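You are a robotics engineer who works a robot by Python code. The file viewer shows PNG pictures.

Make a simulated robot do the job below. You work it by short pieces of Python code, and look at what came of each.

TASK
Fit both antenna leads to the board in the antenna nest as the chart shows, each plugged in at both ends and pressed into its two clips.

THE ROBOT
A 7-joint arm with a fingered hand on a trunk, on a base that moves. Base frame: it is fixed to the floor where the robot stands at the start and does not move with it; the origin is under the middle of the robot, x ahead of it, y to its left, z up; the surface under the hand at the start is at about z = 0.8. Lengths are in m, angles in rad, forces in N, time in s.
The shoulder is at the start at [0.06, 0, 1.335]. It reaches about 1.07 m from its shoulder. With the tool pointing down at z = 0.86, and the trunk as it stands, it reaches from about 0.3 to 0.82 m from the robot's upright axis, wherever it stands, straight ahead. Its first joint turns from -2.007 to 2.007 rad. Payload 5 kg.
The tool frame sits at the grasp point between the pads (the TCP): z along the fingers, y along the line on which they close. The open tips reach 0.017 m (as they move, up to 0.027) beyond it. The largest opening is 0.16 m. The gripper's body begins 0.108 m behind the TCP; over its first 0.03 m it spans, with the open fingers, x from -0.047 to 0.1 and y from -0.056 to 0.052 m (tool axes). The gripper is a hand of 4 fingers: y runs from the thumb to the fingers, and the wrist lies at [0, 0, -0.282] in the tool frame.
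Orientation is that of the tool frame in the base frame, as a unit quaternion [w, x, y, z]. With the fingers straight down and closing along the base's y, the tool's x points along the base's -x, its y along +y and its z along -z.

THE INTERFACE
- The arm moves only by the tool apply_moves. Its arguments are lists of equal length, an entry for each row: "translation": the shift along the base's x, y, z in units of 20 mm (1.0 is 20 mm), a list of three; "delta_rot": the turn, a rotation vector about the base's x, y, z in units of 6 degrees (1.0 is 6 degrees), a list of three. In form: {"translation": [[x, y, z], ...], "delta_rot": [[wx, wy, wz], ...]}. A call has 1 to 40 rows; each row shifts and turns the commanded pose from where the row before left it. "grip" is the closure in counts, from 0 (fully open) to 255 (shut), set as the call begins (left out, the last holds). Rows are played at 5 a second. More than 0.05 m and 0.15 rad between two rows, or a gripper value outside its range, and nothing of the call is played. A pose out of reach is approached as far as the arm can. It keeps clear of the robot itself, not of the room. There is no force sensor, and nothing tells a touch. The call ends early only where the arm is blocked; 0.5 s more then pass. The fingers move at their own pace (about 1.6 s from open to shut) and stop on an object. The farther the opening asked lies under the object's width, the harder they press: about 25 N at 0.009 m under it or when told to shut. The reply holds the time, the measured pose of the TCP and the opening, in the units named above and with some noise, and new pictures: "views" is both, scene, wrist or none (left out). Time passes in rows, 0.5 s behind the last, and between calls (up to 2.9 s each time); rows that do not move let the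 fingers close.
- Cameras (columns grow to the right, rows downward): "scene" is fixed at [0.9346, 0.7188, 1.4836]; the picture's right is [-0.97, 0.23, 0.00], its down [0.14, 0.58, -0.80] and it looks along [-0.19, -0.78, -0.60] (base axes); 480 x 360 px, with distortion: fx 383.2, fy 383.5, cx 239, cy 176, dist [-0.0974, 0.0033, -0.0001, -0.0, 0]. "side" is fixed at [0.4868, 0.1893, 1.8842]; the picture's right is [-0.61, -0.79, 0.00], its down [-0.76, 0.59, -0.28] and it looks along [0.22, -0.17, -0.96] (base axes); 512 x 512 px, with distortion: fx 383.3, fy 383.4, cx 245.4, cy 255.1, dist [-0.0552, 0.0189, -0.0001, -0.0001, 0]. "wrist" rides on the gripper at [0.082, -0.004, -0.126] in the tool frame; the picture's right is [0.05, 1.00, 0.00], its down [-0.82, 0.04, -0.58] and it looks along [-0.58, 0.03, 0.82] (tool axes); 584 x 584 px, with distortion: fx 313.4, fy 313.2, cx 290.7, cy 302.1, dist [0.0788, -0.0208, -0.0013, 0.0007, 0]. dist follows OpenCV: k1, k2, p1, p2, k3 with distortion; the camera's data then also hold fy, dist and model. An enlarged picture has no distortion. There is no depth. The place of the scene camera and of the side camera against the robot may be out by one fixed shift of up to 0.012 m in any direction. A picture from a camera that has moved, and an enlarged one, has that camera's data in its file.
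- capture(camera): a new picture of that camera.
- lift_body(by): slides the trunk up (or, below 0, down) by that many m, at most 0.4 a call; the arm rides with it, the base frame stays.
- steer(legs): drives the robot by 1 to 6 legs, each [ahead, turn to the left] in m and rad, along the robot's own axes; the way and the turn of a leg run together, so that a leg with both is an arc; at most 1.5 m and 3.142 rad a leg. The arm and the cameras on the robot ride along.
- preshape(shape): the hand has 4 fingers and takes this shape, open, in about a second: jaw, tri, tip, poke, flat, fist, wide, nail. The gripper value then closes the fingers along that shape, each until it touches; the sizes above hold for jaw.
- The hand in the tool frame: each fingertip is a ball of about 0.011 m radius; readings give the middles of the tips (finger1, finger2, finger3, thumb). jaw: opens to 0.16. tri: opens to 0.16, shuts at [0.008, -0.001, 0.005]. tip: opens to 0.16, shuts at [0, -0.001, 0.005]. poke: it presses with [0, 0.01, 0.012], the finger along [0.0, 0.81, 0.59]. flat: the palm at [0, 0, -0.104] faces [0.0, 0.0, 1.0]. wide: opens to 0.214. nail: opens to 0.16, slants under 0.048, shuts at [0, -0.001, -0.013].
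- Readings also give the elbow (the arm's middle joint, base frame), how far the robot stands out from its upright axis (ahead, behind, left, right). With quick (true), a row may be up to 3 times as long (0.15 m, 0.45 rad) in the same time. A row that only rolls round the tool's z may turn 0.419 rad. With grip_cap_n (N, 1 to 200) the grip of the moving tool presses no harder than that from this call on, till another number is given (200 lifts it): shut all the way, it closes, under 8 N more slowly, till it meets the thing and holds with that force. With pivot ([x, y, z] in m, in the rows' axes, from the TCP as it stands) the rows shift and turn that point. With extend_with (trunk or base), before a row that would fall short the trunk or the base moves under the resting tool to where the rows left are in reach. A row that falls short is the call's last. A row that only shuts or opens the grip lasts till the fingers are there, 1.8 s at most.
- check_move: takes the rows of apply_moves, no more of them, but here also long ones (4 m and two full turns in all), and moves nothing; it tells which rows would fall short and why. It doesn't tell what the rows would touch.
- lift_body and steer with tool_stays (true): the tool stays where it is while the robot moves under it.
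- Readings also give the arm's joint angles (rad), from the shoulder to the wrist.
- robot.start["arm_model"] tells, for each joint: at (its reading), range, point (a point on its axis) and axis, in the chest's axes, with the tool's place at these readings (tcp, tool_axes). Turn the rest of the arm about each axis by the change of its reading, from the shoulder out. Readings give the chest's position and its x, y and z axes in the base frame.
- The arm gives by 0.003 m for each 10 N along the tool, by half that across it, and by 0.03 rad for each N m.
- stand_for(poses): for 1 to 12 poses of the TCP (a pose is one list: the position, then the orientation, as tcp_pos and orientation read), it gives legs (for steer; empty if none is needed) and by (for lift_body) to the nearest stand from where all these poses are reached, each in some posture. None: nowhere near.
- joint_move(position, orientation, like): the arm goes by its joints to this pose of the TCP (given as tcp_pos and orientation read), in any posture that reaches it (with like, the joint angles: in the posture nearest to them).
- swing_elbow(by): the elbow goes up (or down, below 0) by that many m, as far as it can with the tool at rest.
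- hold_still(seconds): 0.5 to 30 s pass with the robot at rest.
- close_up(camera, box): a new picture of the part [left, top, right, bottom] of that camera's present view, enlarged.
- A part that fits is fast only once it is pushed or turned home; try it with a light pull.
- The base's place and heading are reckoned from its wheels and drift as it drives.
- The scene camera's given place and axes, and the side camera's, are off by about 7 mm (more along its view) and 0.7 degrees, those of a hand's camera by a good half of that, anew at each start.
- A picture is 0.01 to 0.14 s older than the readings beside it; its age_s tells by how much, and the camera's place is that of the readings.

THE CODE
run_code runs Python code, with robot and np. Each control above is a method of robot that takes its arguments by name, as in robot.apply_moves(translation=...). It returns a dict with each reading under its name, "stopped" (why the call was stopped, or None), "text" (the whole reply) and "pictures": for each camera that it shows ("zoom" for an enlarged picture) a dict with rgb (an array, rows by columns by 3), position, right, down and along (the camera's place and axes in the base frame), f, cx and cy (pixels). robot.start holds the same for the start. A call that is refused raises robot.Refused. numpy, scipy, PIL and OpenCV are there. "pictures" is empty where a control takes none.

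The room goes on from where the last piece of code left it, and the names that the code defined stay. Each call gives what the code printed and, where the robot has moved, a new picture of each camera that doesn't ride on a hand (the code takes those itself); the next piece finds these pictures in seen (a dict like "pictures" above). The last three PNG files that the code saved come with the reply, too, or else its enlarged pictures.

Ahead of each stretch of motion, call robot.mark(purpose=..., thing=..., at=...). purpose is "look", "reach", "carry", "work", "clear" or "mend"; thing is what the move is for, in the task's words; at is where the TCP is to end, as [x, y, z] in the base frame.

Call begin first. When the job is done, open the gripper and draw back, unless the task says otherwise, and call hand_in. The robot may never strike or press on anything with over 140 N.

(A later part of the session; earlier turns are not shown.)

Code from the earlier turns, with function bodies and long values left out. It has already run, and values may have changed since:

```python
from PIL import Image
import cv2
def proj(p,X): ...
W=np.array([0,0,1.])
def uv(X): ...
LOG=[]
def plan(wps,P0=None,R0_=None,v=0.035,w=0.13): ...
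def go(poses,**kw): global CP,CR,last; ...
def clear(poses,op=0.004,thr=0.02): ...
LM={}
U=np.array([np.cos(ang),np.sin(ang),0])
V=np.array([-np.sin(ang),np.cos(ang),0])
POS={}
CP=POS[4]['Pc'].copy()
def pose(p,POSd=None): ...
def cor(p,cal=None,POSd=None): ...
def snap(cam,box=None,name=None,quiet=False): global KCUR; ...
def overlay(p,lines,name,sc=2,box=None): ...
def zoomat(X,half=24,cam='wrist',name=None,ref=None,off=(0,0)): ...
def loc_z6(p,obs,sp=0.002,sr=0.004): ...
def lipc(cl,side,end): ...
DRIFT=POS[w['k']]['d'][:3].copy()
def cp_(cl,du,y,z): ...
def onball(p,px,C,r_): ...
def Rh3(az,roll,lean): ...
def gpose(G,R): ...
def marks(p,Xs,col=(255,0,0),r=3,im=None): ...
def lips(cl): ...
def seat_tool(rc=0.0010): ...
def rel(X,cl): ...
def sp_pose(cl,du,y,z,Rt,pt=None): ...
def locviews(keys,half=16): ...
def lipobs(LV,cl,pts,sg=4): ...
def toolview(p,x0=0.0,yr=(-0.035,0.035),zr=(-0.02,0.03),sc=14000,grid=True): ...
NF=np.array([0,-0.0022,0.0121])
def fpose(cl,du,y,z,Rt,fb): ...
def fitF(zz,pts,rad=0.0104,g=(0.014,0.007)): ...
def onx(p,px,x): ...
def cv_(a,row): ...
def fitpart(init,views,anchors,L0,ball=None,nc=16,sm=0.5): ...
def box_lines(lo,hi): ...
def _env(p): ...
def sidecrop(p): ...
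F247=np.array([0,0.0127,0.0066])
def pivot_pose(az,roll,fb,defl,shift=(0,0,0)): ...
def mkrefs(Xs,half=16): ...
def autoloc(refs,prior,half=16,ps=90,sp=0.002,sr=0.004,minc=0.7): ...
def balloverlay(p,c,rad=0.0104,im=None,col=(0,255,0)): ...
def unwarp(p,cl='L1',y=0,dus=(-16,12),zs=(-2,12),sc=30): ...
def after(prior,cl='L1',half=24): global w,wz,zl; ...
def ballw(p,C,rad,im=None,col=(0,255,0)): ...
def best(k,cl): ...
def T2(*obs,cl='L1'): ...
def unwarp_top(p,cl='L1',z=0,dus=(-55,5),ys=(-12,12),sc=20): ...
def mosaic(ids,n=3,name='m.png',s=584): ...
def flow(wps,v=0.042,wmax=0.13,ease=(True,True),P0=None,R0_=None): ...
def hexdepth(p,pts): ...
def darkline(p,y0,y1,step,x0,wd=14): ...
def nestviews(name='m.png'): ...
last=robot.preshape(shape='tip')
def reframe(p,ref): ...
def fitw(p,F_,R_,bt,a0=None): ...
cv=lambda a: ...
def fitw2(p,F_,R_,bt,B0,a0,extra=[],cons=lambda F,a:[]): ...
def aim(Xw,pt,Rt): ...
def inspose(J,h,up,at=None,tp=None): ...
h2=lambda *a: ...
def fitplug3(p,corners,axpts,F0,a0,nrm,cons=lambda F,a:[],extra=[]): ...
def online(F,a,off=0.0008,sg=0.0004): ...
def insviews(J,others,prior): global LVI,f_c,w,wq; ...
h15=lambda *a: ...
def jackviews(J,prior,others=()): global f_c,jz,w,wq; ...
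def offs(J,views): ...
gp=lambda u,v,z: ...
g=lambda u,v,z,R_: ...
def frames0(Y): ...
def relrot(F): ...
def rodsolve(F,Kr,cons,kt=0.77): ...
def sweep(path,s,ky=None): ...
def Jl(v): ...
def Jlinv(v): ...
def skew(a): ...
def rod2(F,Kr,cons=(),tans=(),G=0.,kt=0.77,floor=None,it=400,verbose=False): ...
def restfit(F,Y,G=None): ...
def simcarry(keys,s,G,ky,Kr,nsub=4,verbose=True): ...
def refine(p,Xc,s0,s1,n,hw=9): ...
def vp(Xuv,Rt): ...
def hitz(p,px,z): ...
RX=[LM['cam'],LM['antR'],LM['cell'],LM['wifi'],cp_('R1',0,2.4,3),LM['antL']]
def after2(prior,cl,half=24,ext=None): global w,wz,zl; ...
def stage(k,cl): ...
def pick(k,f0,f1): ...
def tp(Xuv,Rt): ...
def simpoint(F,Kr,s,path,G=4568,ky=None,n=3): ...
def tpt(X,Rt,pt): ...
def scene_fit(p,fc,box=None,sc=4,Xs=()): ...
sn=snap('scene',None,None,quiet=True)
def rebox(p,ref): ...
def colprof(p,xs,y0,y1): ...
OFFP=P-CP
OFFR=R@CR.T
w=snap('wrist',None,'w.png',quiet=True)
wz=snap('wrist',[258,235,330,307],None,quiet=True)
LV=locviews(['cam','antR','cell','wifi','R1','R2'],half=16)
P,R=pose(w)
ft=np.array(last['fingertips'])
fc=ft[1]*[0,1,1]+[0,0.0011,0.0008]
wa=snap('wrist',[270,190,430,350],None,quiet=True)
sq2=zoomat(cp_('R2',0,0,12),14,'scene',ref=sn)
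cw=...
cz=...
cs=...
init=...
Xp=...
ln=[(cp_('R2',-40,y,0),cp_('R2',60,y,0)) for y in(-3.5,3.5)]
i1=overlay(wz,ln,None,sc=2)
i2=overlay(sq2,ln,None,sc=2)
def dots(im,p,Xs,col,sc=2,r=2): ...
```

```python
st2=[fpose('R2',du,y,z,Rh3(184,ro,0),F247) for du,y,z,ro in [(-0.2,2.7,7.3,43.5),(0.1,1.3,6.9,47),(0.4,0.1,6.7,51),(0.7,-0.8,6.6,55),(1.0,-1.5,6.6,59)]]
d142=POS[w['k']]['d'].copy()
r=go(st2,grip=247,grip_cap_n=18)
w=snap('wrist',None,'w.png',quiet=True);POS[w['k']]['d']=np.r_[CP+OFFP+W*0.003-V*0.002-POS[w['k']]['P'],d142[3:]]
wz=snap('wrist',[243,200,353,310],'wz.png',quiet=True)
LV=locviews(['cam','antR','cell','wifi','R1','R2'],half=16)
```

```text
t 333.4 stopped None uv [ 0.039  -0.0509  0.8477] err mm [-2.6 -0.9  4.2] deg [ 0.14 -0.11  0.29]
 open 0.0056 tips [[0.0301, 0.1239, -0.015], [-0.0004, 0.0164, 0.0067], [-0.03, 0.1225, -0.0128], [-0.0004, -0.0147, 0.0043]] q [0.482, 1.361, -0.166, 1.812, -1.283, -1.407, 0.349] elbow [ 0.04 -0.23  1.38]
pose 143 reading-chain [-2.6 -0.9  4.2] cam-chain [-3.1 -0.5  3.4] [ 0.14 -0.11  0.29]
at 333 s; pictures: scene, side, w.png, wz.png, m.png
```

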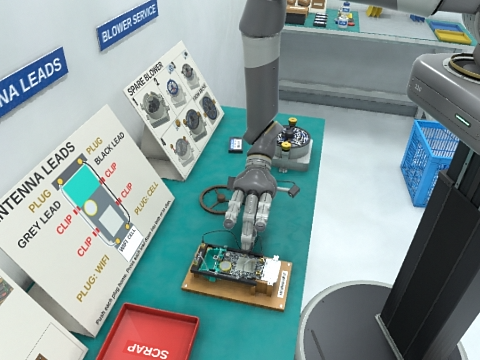

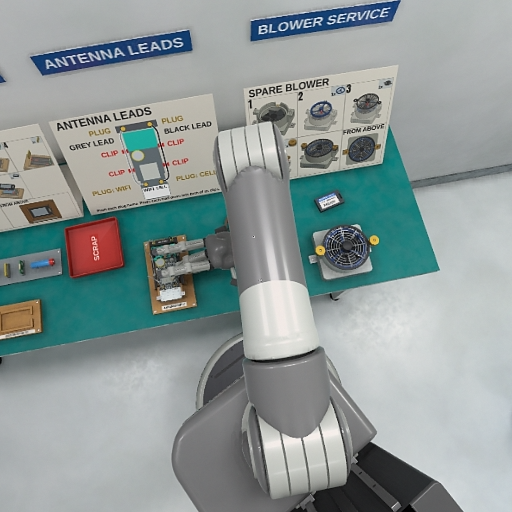

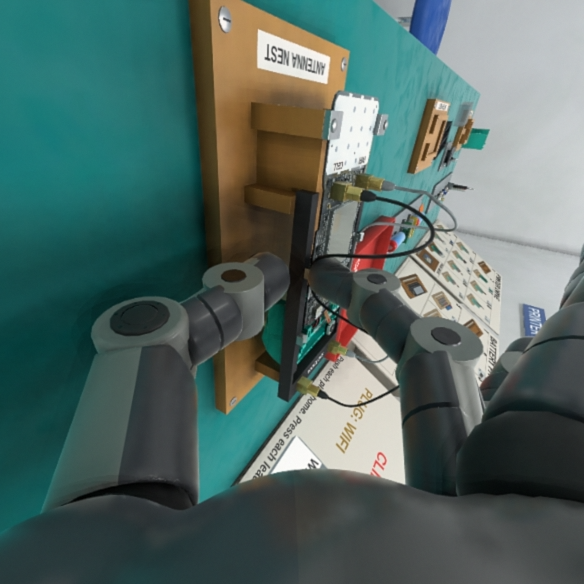

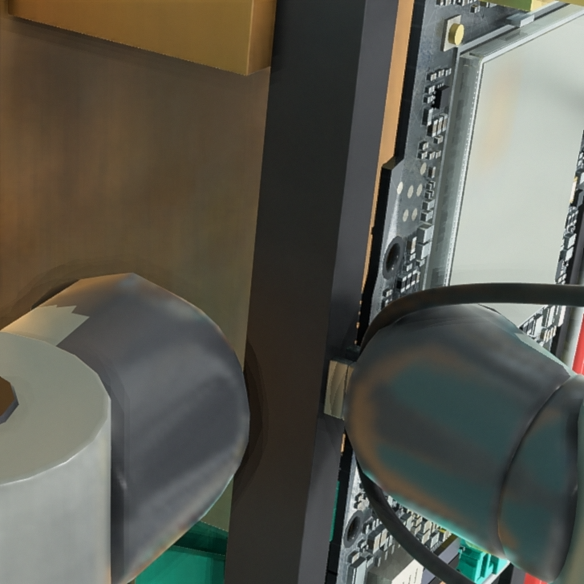

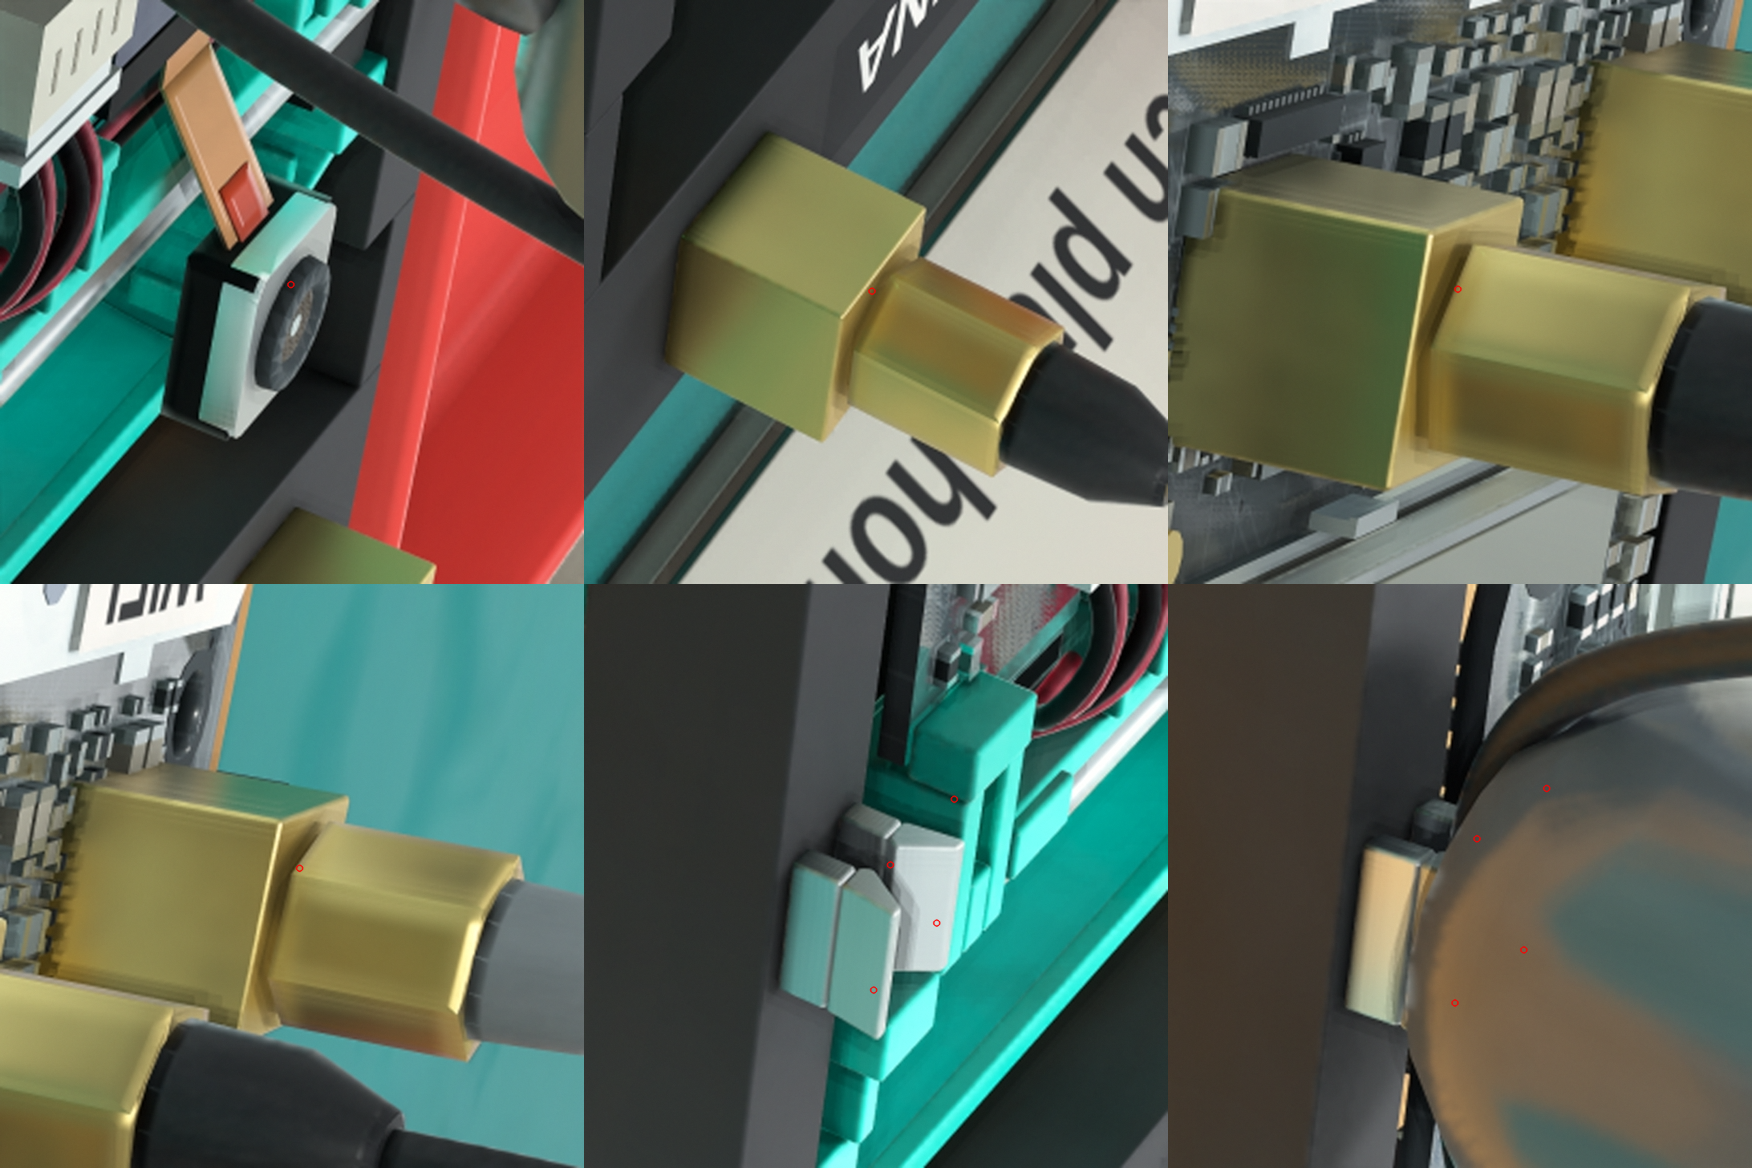

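```python
loc_z6(w,[(LM['cam'],(296,324),LV['cam'],3),(LM['antR'],((924+822)/2-584,(209+441)/2),LV['antR'],4),(LM['cell'],((1522+1390)/2-1168,(201+488)/2),LV['cell'],4),(lipc('R1',-1,1),(879-584,1036-584),LV['R1'],4),(lipc('R1',1,1),(946-584,968-584),LV['R1'],4),(lipc('R1',1,-1),(962-584,843-584),LV['R1'],4)],sp=0.005)
P,R=pose(w);print('defl',((uv(P)-uv(CP+OFFP))*1e3).round(1))
ft=np.array(last['fingertips']);fc=ft[1]*[0,1,1]+[0,0.0011,0.0008];print('F',rel(P+R@fc,'R2'),'nail',rel(P+R@(fc+NF),'R2'))
zl=zoomat(cp_('R2',0,0,3),30)
z89b=[p for p in LOG if p['k']==69 and p['cam']=='wrist' and 3500<p['f']<4500][0]
Image.fromarray(np.vstack([unwarp(zl,'R2',dus=(-14,14),zs=(-2,10)),unwarp(z89b,'L2',dus=(-14,14),zs=(-2,10))])).save('u.png')
Image.fromarray(cv2.resize(balloverlay(wz,fc),None,fx=1.5,fy=1.5,interpolation=cv2.INTER_CUBIC)).save('m.png')
RX=[LM['antR'],LM['cell'],LM['wifi'],cp_('R1',0,0,3),LM['sNR'],cp_('R1',8,8,3)]
REFS=mkrefs(RX);d143=POS[w['k']]['d'].copy()
```

```text
loc [-1.24 -0.63  2.4   0.07 -0.07 -0.27] [-0.3 -0.6  1.4  0.9  0.5  0.3  0.1 -0.3 -0.9 -0.3 -0.6  0.2]
defl [-1.6 -1.6  2.4]
F [-0.8  0.1 12.7] nail [-1.5  9.3  4.6]
Traceback (most recent call last):
  File "code416", line 5, in <module>
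    z89b=[p for p in LOG if p['k']==69 and p['cam']=='wrist' and 3500<p['f']<4500][0]
         ~~~~~~~~~~~~~~~~~~~~~~~~~~~~~~~~~~~~~~~~~~~~~~~~~~~~~~~~~~~~~~~~~~~~~~~~~^^^
IndexError: list index out of range
at 333 s; pictures: 1508_zoom.png
```

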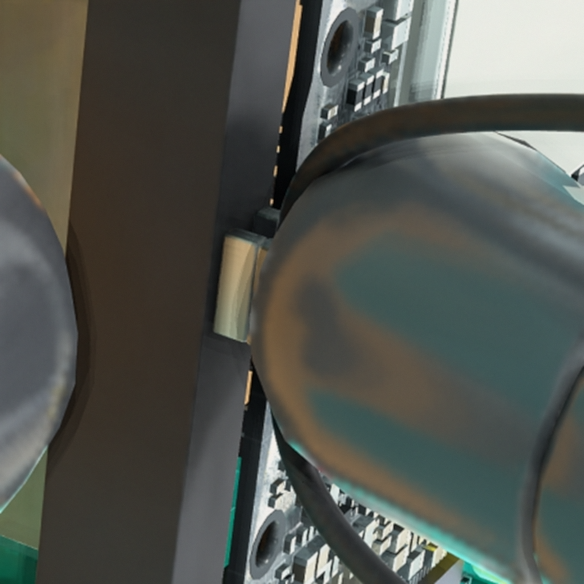

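```python
RX=[LM['antR'],LM['cell'],LM['wifi'],cp_('R1',0,0,3),LM['sNR'],cp_('R1',8,8,3)]
REFS=mkrefs(RX);d143=POS[w['k']]['d'].copy()
for k in (68,69,70): print(k,[(p['id'],round(p['f'])) for p in LOG if p['k']==k and p['cam']=='wrist'])
def br(im): return np.clip(255*(im/255.)**0.7,0,255).astype(np.uint8)
ims=[br(unwarp(zl,'R2',dus=(-14,14),zs=(-2,10))),unwarp(pick(68,1600,2100),'L2',dus=(-14,14),zs=(-2,10)),unwarp(pick(69,1600,2100),'L2',dus=(-14,14),zs=(-2,10)),unwarp(pick(89,1600,2100),'L1',dus=(-14,14),zs=(-2,10))]
Image.fromarray(np.vstack([np.hstack(ims[:2]),np.hstack(ims[2:])])).save('u.png')
```

```text
68 [(327, 313), (328, 1668), (329, 4165), (330, 5108), (331, 5108), (332, 5108), (333, 5108), (334, 5108), (335, 5108)]
69 [(336, 313), (337, 1668), (338, 5108), (339, 5108), (340, 5108), (341, 5108), (342, 5108), (343, 5108), (344, 901)]
70 [(346, 313), (347, 5108), (348, 5108), (349, 5108), (350, 5108), (351, 5108), (352, 5108), (354, 843), (355, 2035)]
at 333 s; pictures: u.png
```

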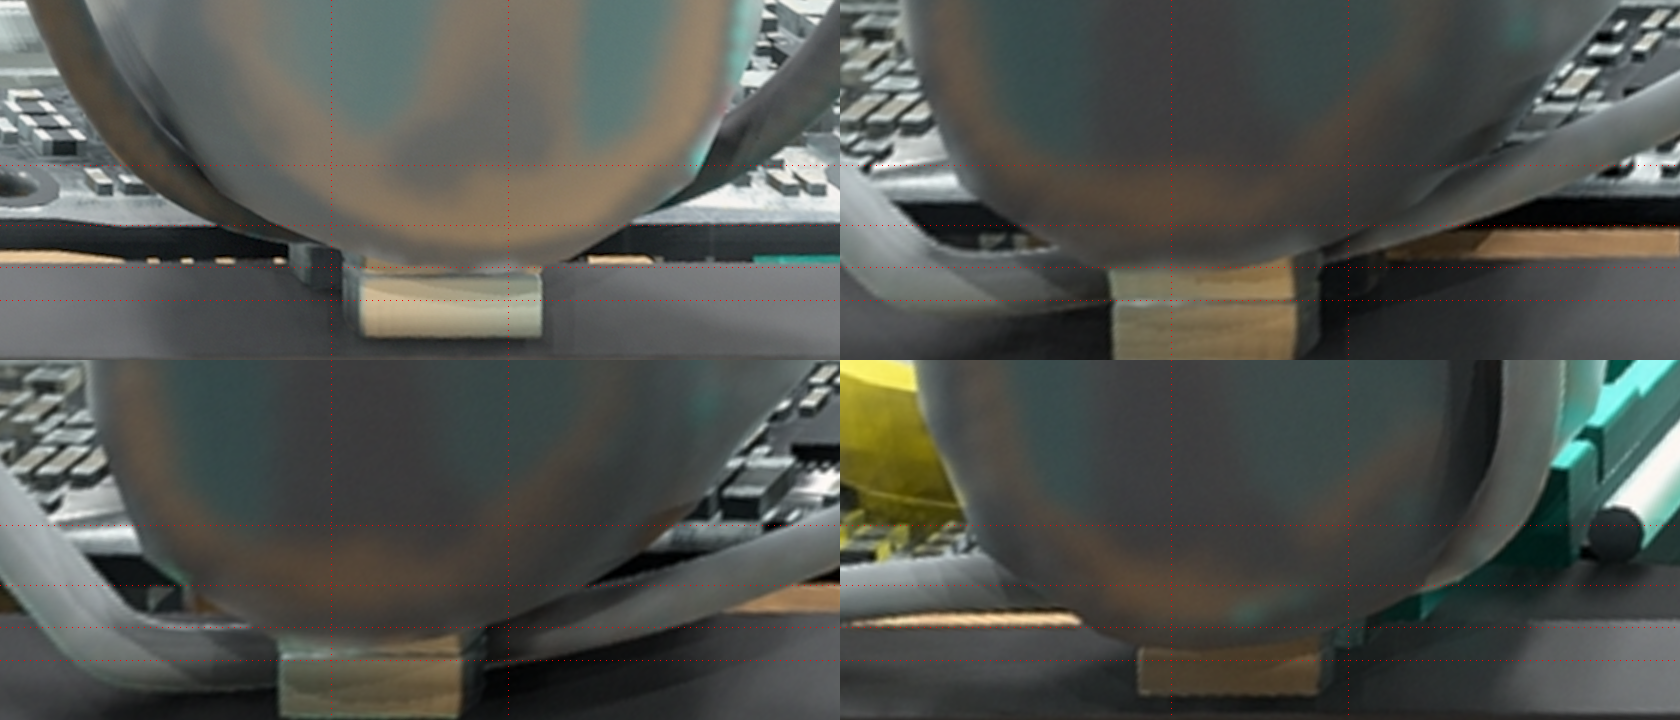

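```python
Rq=Rh3(184,59,0)
ps=plan([(*fpose('R2',5.5,-1.2,6.8,Rq,F247),0.0009),(*fpose('R2',10.5,-0.6,6.4,Rq,F247),0.0009)])
print(len(ps));clear([(p+OFFP+W*0.003,OFFR@r_) for p,r_ in ps[-1:]],0.006,0.006)
robot.mark(purpose='work',thing='black lead into its near right clip',at=[float(x) for x in ps[-1][0]-DRIFT])
zl143=zl
go(ps,grip_cap_n=16)
fc=after2(d143,'R2',half=30)
Image.fromarray(np.vstack([br(unwarp(z_,'R2',dus=(-14,20),zs=(-2,10))) for z_ in (zl143,zl)])).save('u.png')
```

```text
12
clear {('nails', 'frame'): (-0.0005, 0), ('nails', 'board'): (-0.0017, 0), ('thtip', 'frame'): (-0.0003, 0), ('ftip', 'frame'): (-0.0025, 0), ('ftip', 'board'): (-0.001, 0)}
t 336.3 stopped None uv [ 0.0486 -0.0481  0.8489] err mm [-1.7  0.8  5.6] deg [ 0.34 -0.41  0.28]
 open 0.0044 tips [[0.0301, 0.1239, -0.015], [-0.0005, 0.0106, 0.0063], [-0.03, 0.1225, -0.0128], [-0.0004, -0.0147, 0.0043]] q [0.485, 1.363, -0.159, 1.785, -1.288, -1.41, 0.374] elbow [ 0.04 -0.23  1.38]
pose 144 reading-chain [-1.7  0.8  5.6] cam-chain [-2.8 -0.2  4.4] [ 0.34 -0.41  0.28]
match [0.63, 0.98, 0.88, 0.9, 0.56, 0.73]
loc [-0.4  -0.01  2.82  2.07 -2.07 -2.14] [-0.3  0.   0.3  0.1 -0.4 -1.4  0.5  1.4]
defl [-1.1 -0.2  3.3] rot [ 0.43 -0.07 -0.15]
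F by reading [ 9.4 -0.9  8.7] T [ 10.6 -17.2 -13.5]
at 336 s; pictures: scene, side, m.png, u.png
```

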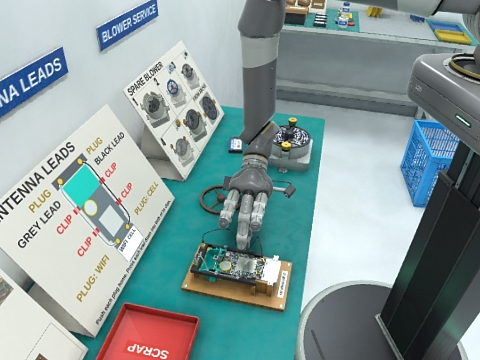

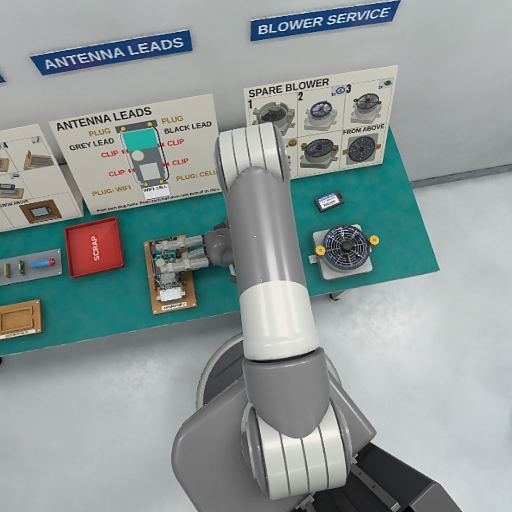

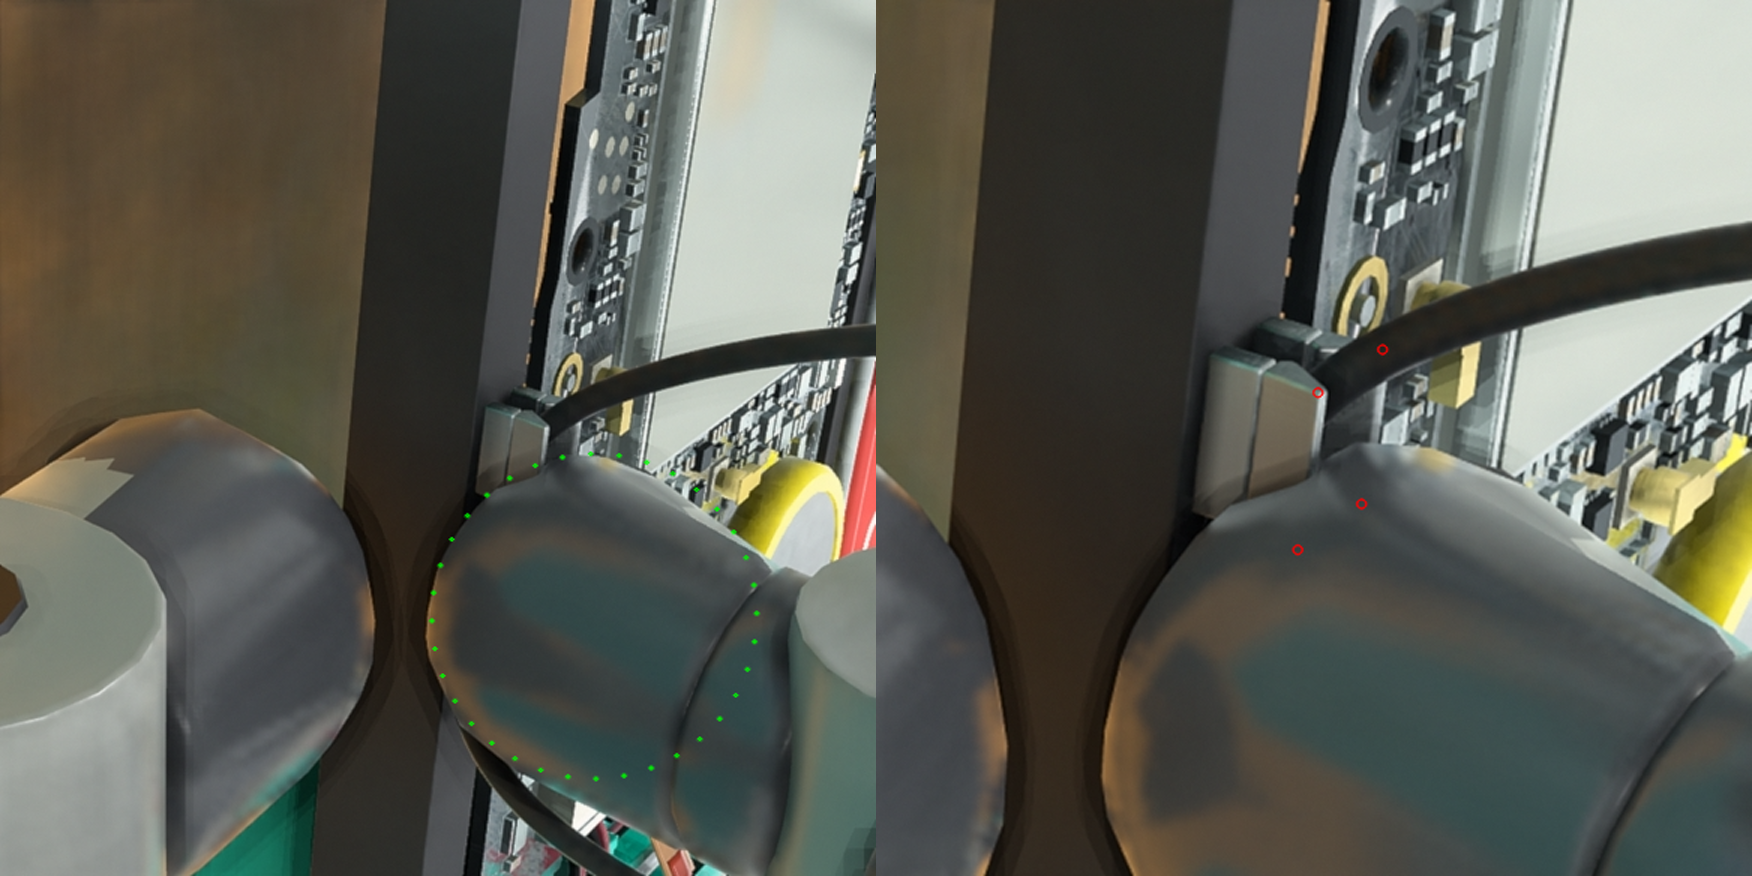

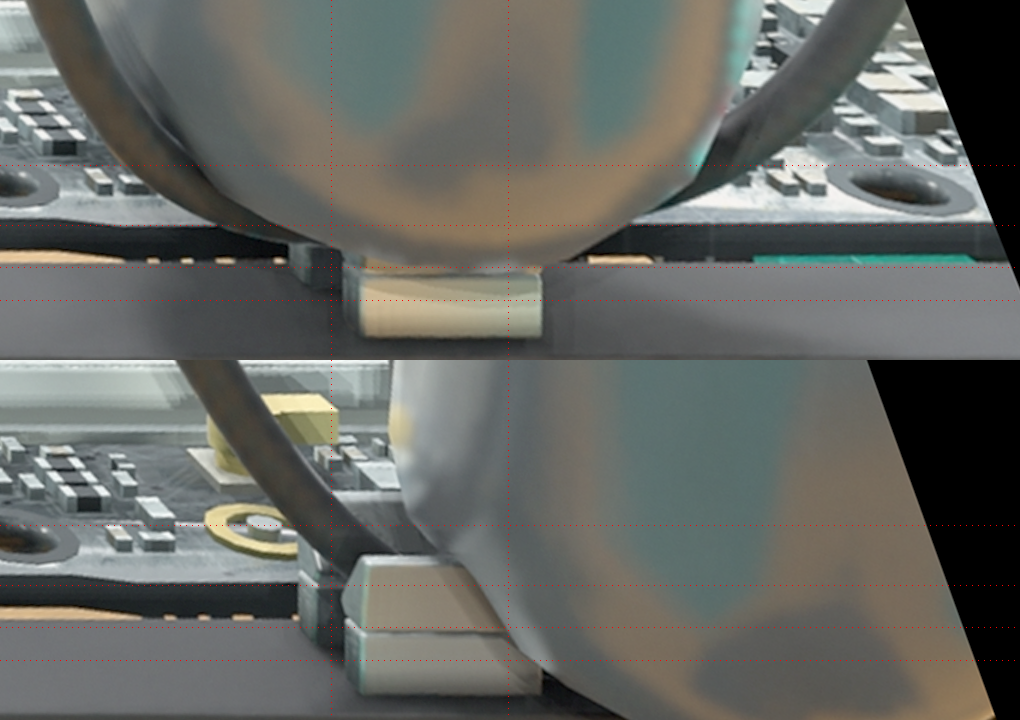

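```python
d144=POS[w['k']]['d'].copy();zl144=zl
pts=[(9.6,-0.5,8.2),(8.4,-0.3,9.4),(7.0,-0.2,10.2),(5.5,-0.2,10.7),(4.0,-0.3,10.6),(2.5,-0.6,9.6),(1.2,-1.1,8.0),(0.0,-1.5,6.6),(-0.9,-1.6,6.2)]
ps=[fpose('R2',*p_,Rq,F247) for p_ in pts]
robot.mark(purpose='work',thing='black lead into its near right clip',at=[float(x) for x in ps[-1][0]-DRIFT])
go(ps,grip_cap_n=22)
fc=after2(d143,'R2',half=30)
Image.fromarray(np.vstack([br(unwarp(z_,'R2',dus=(-14,20),zs=(-2,10))) for z_ in (zl143,zl)])).save('u.png')
```

```text
t 338.6 stopped None uv [ 0.0384 -0.0515  0.8475] err mm [-1.7 -1.9  4.4] deg [ 0.32 -0.49 -0.03]
 open 0.0055 tips [[0.0301, 0.1239, -0.015], [0.0005, 0.014, 0.0069], [-0.0298, 0.1228, -0.0131], [-0.0004, -0.0147, 0.0043]] q [0.489, 1.363, -0.161, 1.813, -1.278, -1.408, 0.34] elbow [ 0.04 -0.23  1.38]
pose 145 reading-chain [-1.7 -1.9  4.4] cam-chain [-2.4  0.1  3.9] [ 0.32 -0.49 -0.03]
match [0.9, 1.0, 0.99, 0.98, 1.0, 0.89]
loc [ 0.29 -1.74  2.71  0.62 -3.61 -3.18] [-0.1  0.1 -0.2 -0.8  0.3  0.3  0.1 -0.   0.   0.2 -0.1  0.4]
defl [ 0.6 -1.8  2.9] rot [ 0.38 -0.24 -0.34]
F by reading [-0.4 -1.3 10.6] T [  0.9 -19.9 -14.1]
at 339 s; pictures: scene, side, m.png, u.png
```

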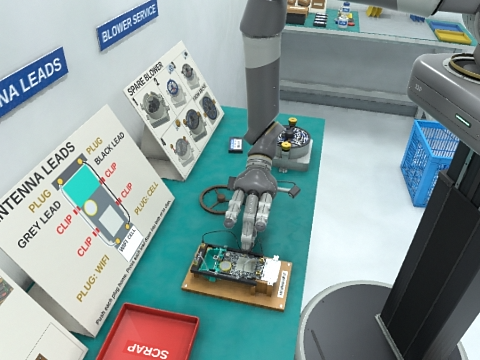

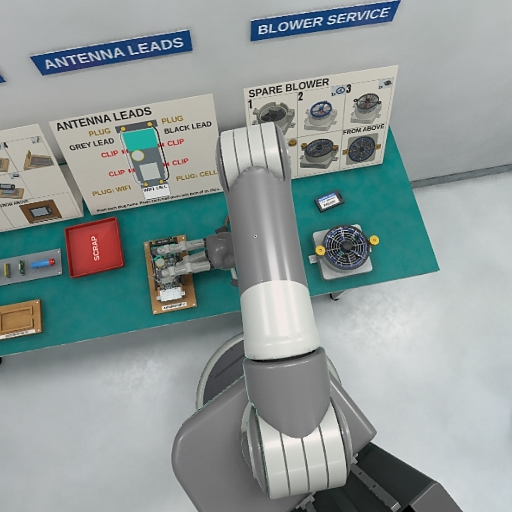

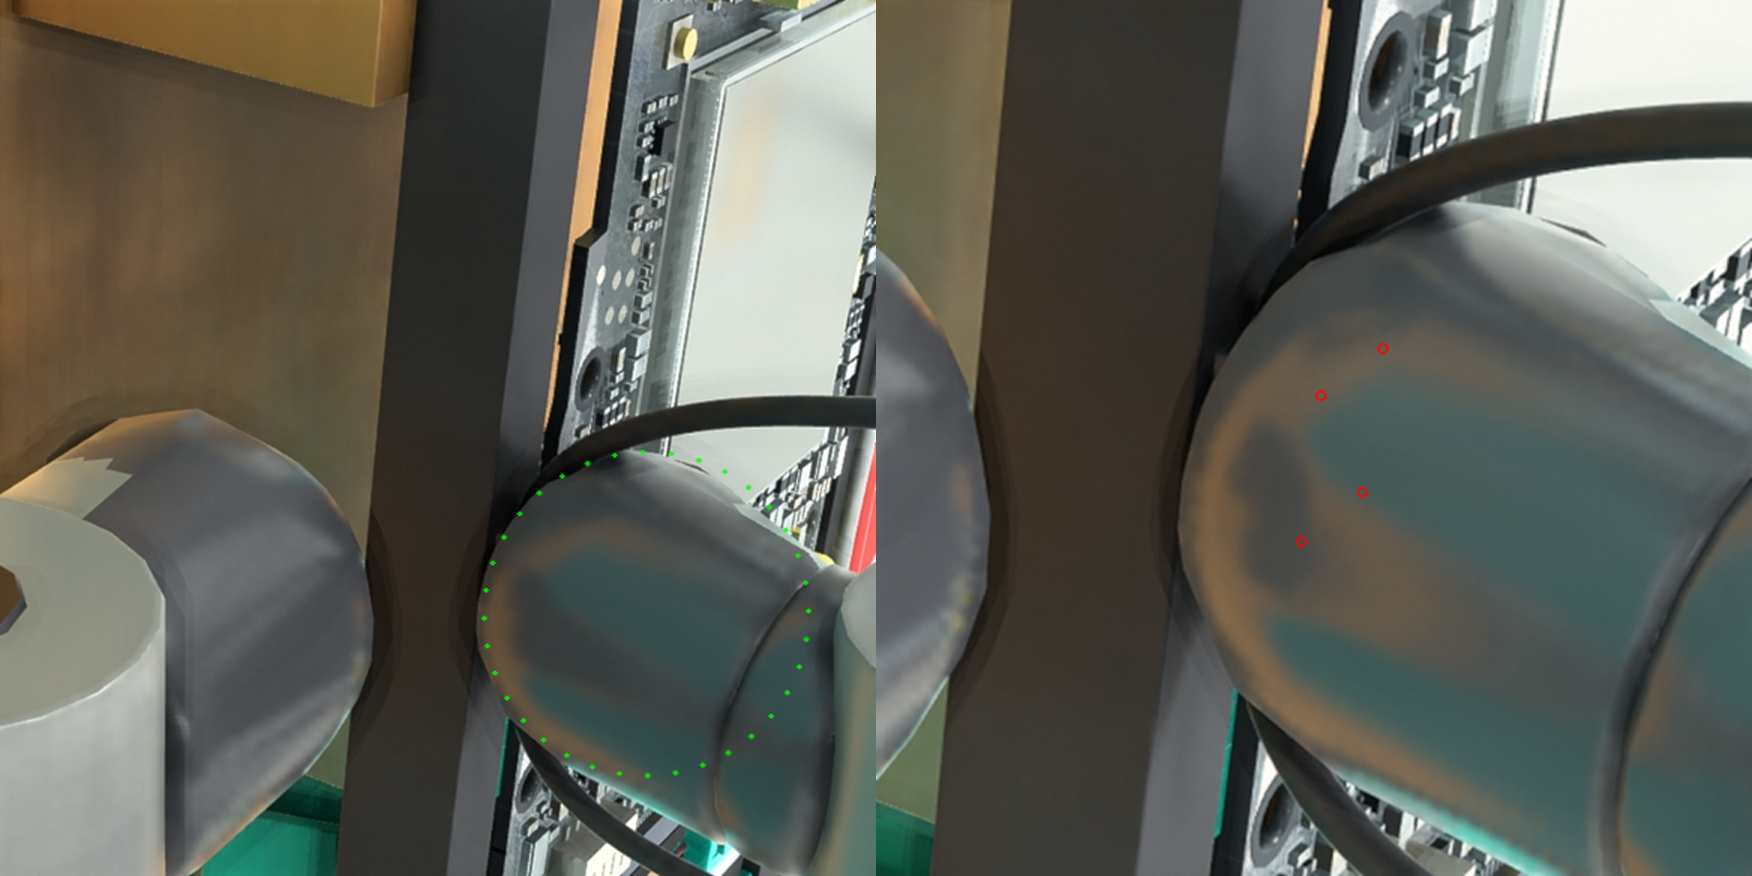

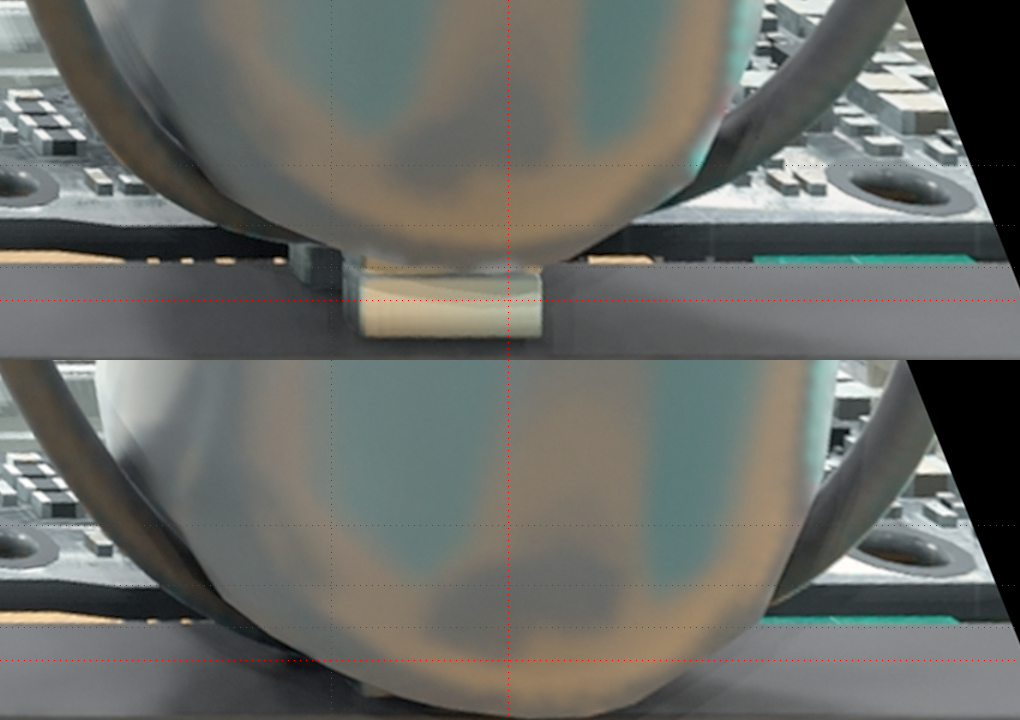

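```python
d145=POS[w['k']]['d'].copy();zl145=zl
ps=[fpose('R2',*p_,Rq,F247) for p_ in [(-0.4,-1.0,9.5),(0.2,-0.2,13.0),(0.6,0.4,16.0)]]
robot.mark(purpose='clear',thing='black lead, near right clip',at=[float(x) for x in ps[-1][0]-DRIFT])
go(ps)
fc=after2(d143*[1,1,1,0,0,0],'R2',half=30,ext=np.zeros(3))
Image.fromarray(np.vstack([br(unwarp(z_,'R2',dus=(-14,20),zs=(-2,10))) for z_ in (zl145,zl)])).save('u.png')
```

```text
t 339.7 stopped None uv [ 0.0375 -0.0475  0.8547] err mm [-2.9  0.9  1.8] deg [-0.13 -0.14 -0.02]
 open 0.004 tips [[0.0301, 0.1239, -0.015], [-0.0002, 0.0104, 0.0056], [-0.0298, 0.1228, -0.0131], [-0.0004, -0.0147, 0.0043]] q [0.468, 1.347, -0.171, 1.831, -1.262, -1.412, 0.344] elbow [ 0.04 -0.22  1.39]
pose 146 reading-chain [-2.9  0.9  1.8] cam-chain [-3.1  1.1  1.5] [-0.13 -0.14 -0.02]
match [0.48, 0.97, 0.96, 0.88, 0.99, 0.7]
loc [-0.8   0.25  0.67  0.25 -1.38 -1.48] [ 0.2 -0.6  0.  -0.1 -0.4  0.4  0.   0.2]
defl [-2.  -0.  -0.2] rot [ 0.05 -0.06 -0.22]
F by reading [-1.3 -0.4 14.9] T [ -0.2 -16.2  -7.3]
at 340 s; pictures: scene, side, m.png, u.png
```

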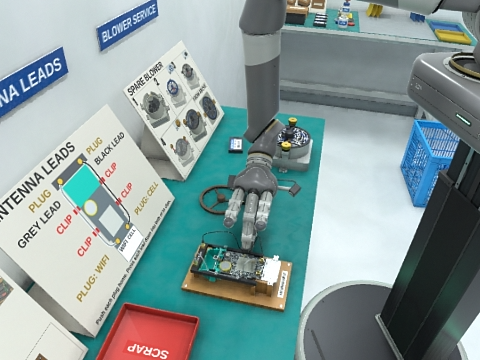

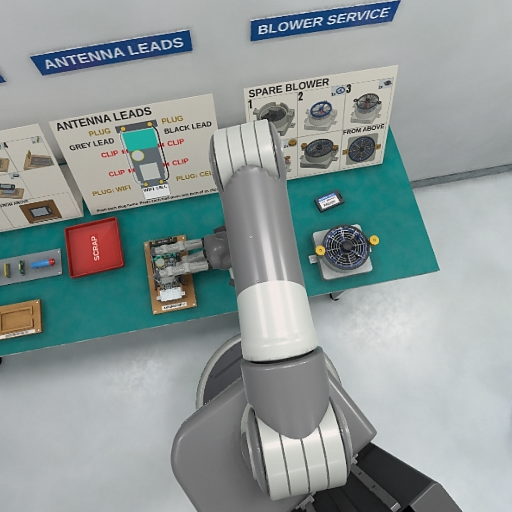

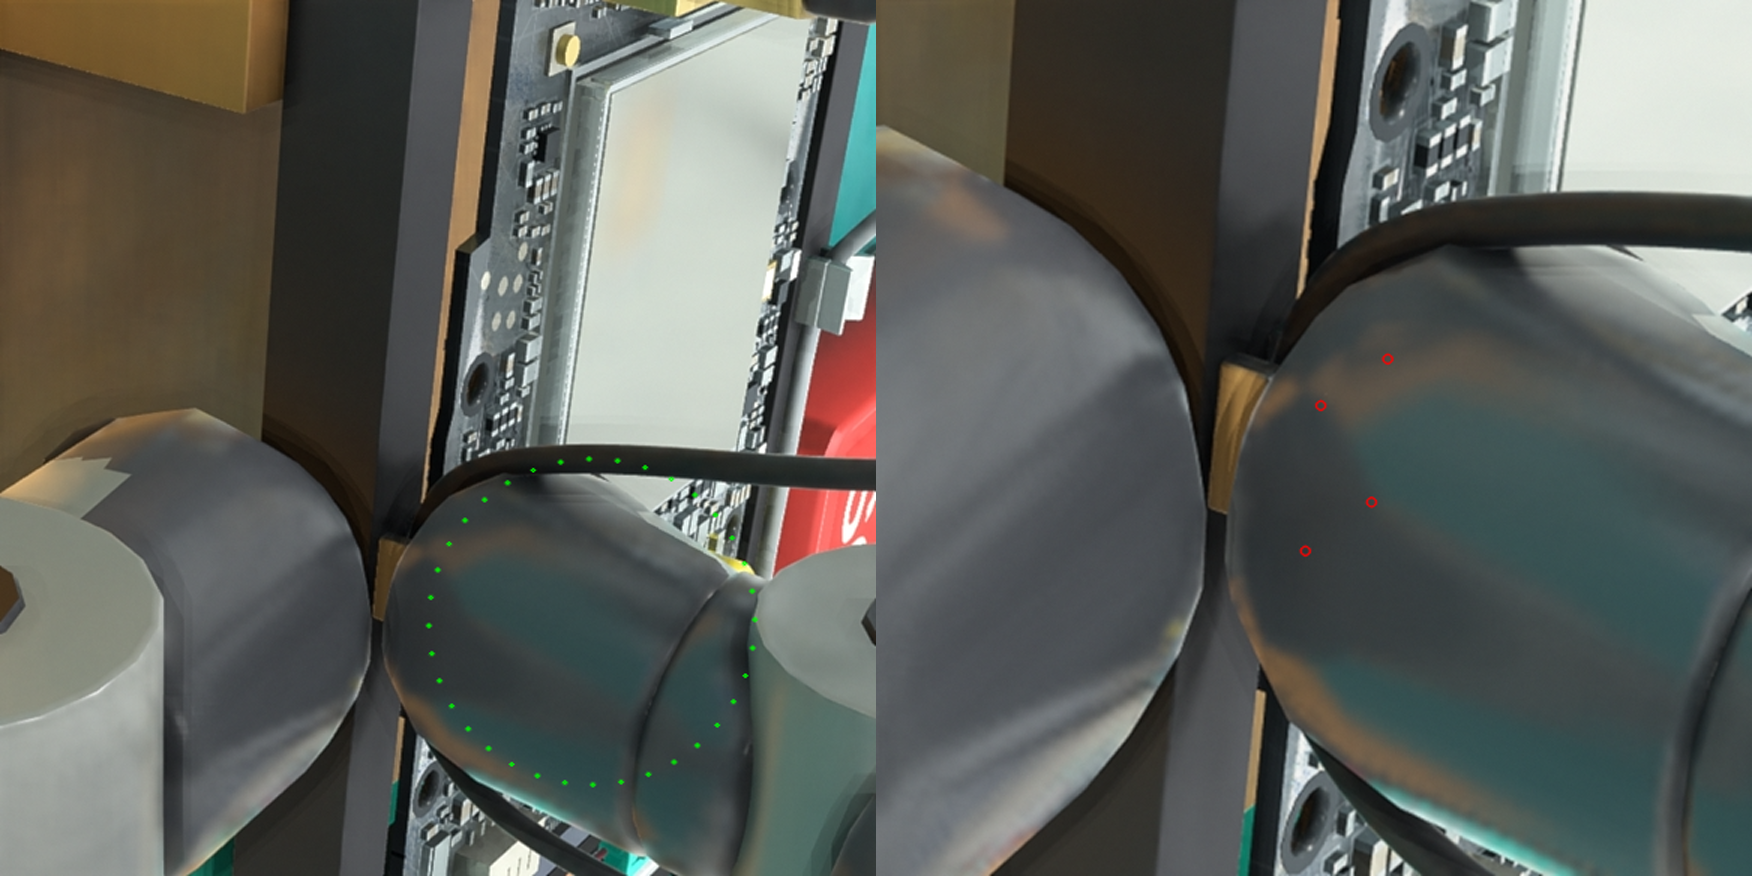

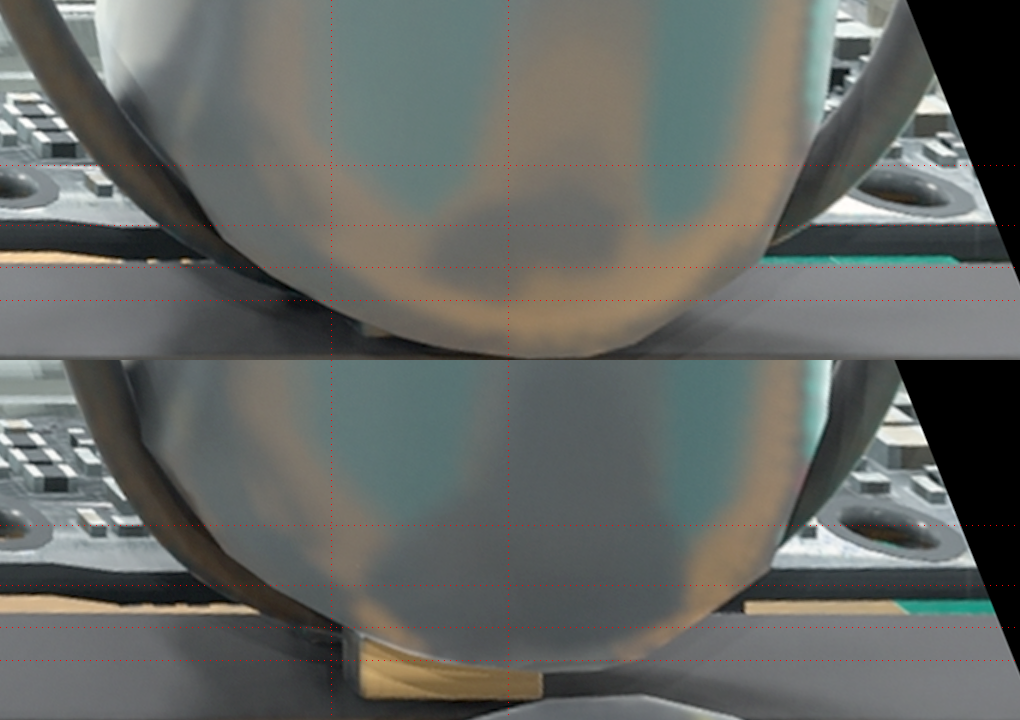

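```python
d146=POS[w['k']]['d'].copy();zl146=zl
ps=[fpose('R2',*p_,Rq,F247) for p_ in [(1.5,1.4,18.5),(2.5,2.2,21.0)]]
go(ps)
fc=after2(d146,'R2',half=30,ext=-U*0.002)
Image.fromarray(np.vstack([br(unwarp(z_,'R2',dus=(-14,20),zs=(-2,10))) for z_ in (zl146,zl)])).save('u.png')
```

```text
t 340.6 stopped None uv [ 0.041  -0.0454  0.8589] err mm [-1.4  0.5  1. ] deg [-0.13 -0.14 -0.02]
 open 0.006 tips [[0.0301, 0.1239, -0.015], [0.0002, 0.0127, 0.0059], [-0.0298, 0.1228, -0.0131], [-0.0002, -0.0155, 0.0042]] q [0.464, 1.335, -0.171, 1.836, -1.265, -1.41, 0.353] elbow [ 0.04 -0.22  1.39]
pose 147 reading-chain [-1.4  0.5  1. ] cam-chain [-2.1 -0.4  0.2] [-0.13 -0.14 -0.02]
match [0.64, 0.94, 0.92, 0.8, 0.97, 0.73]
loc [-0.76 -0.29  0.9   0.61 -0.72 -2.48] [ 0.7 -0.3 -0.  -0.6  0.6 -0.2 -0.   0.3 -1.3  0.7]
defl [-1.1 -0.6 -0.4] rot [ 0.06 -0.03 -0.28]
F by reading [ 1.4  2.2 21.6] T [  2.6 -15.5  -3.2]
at 341 s; pictures: scene, side, m.png, u.png
```

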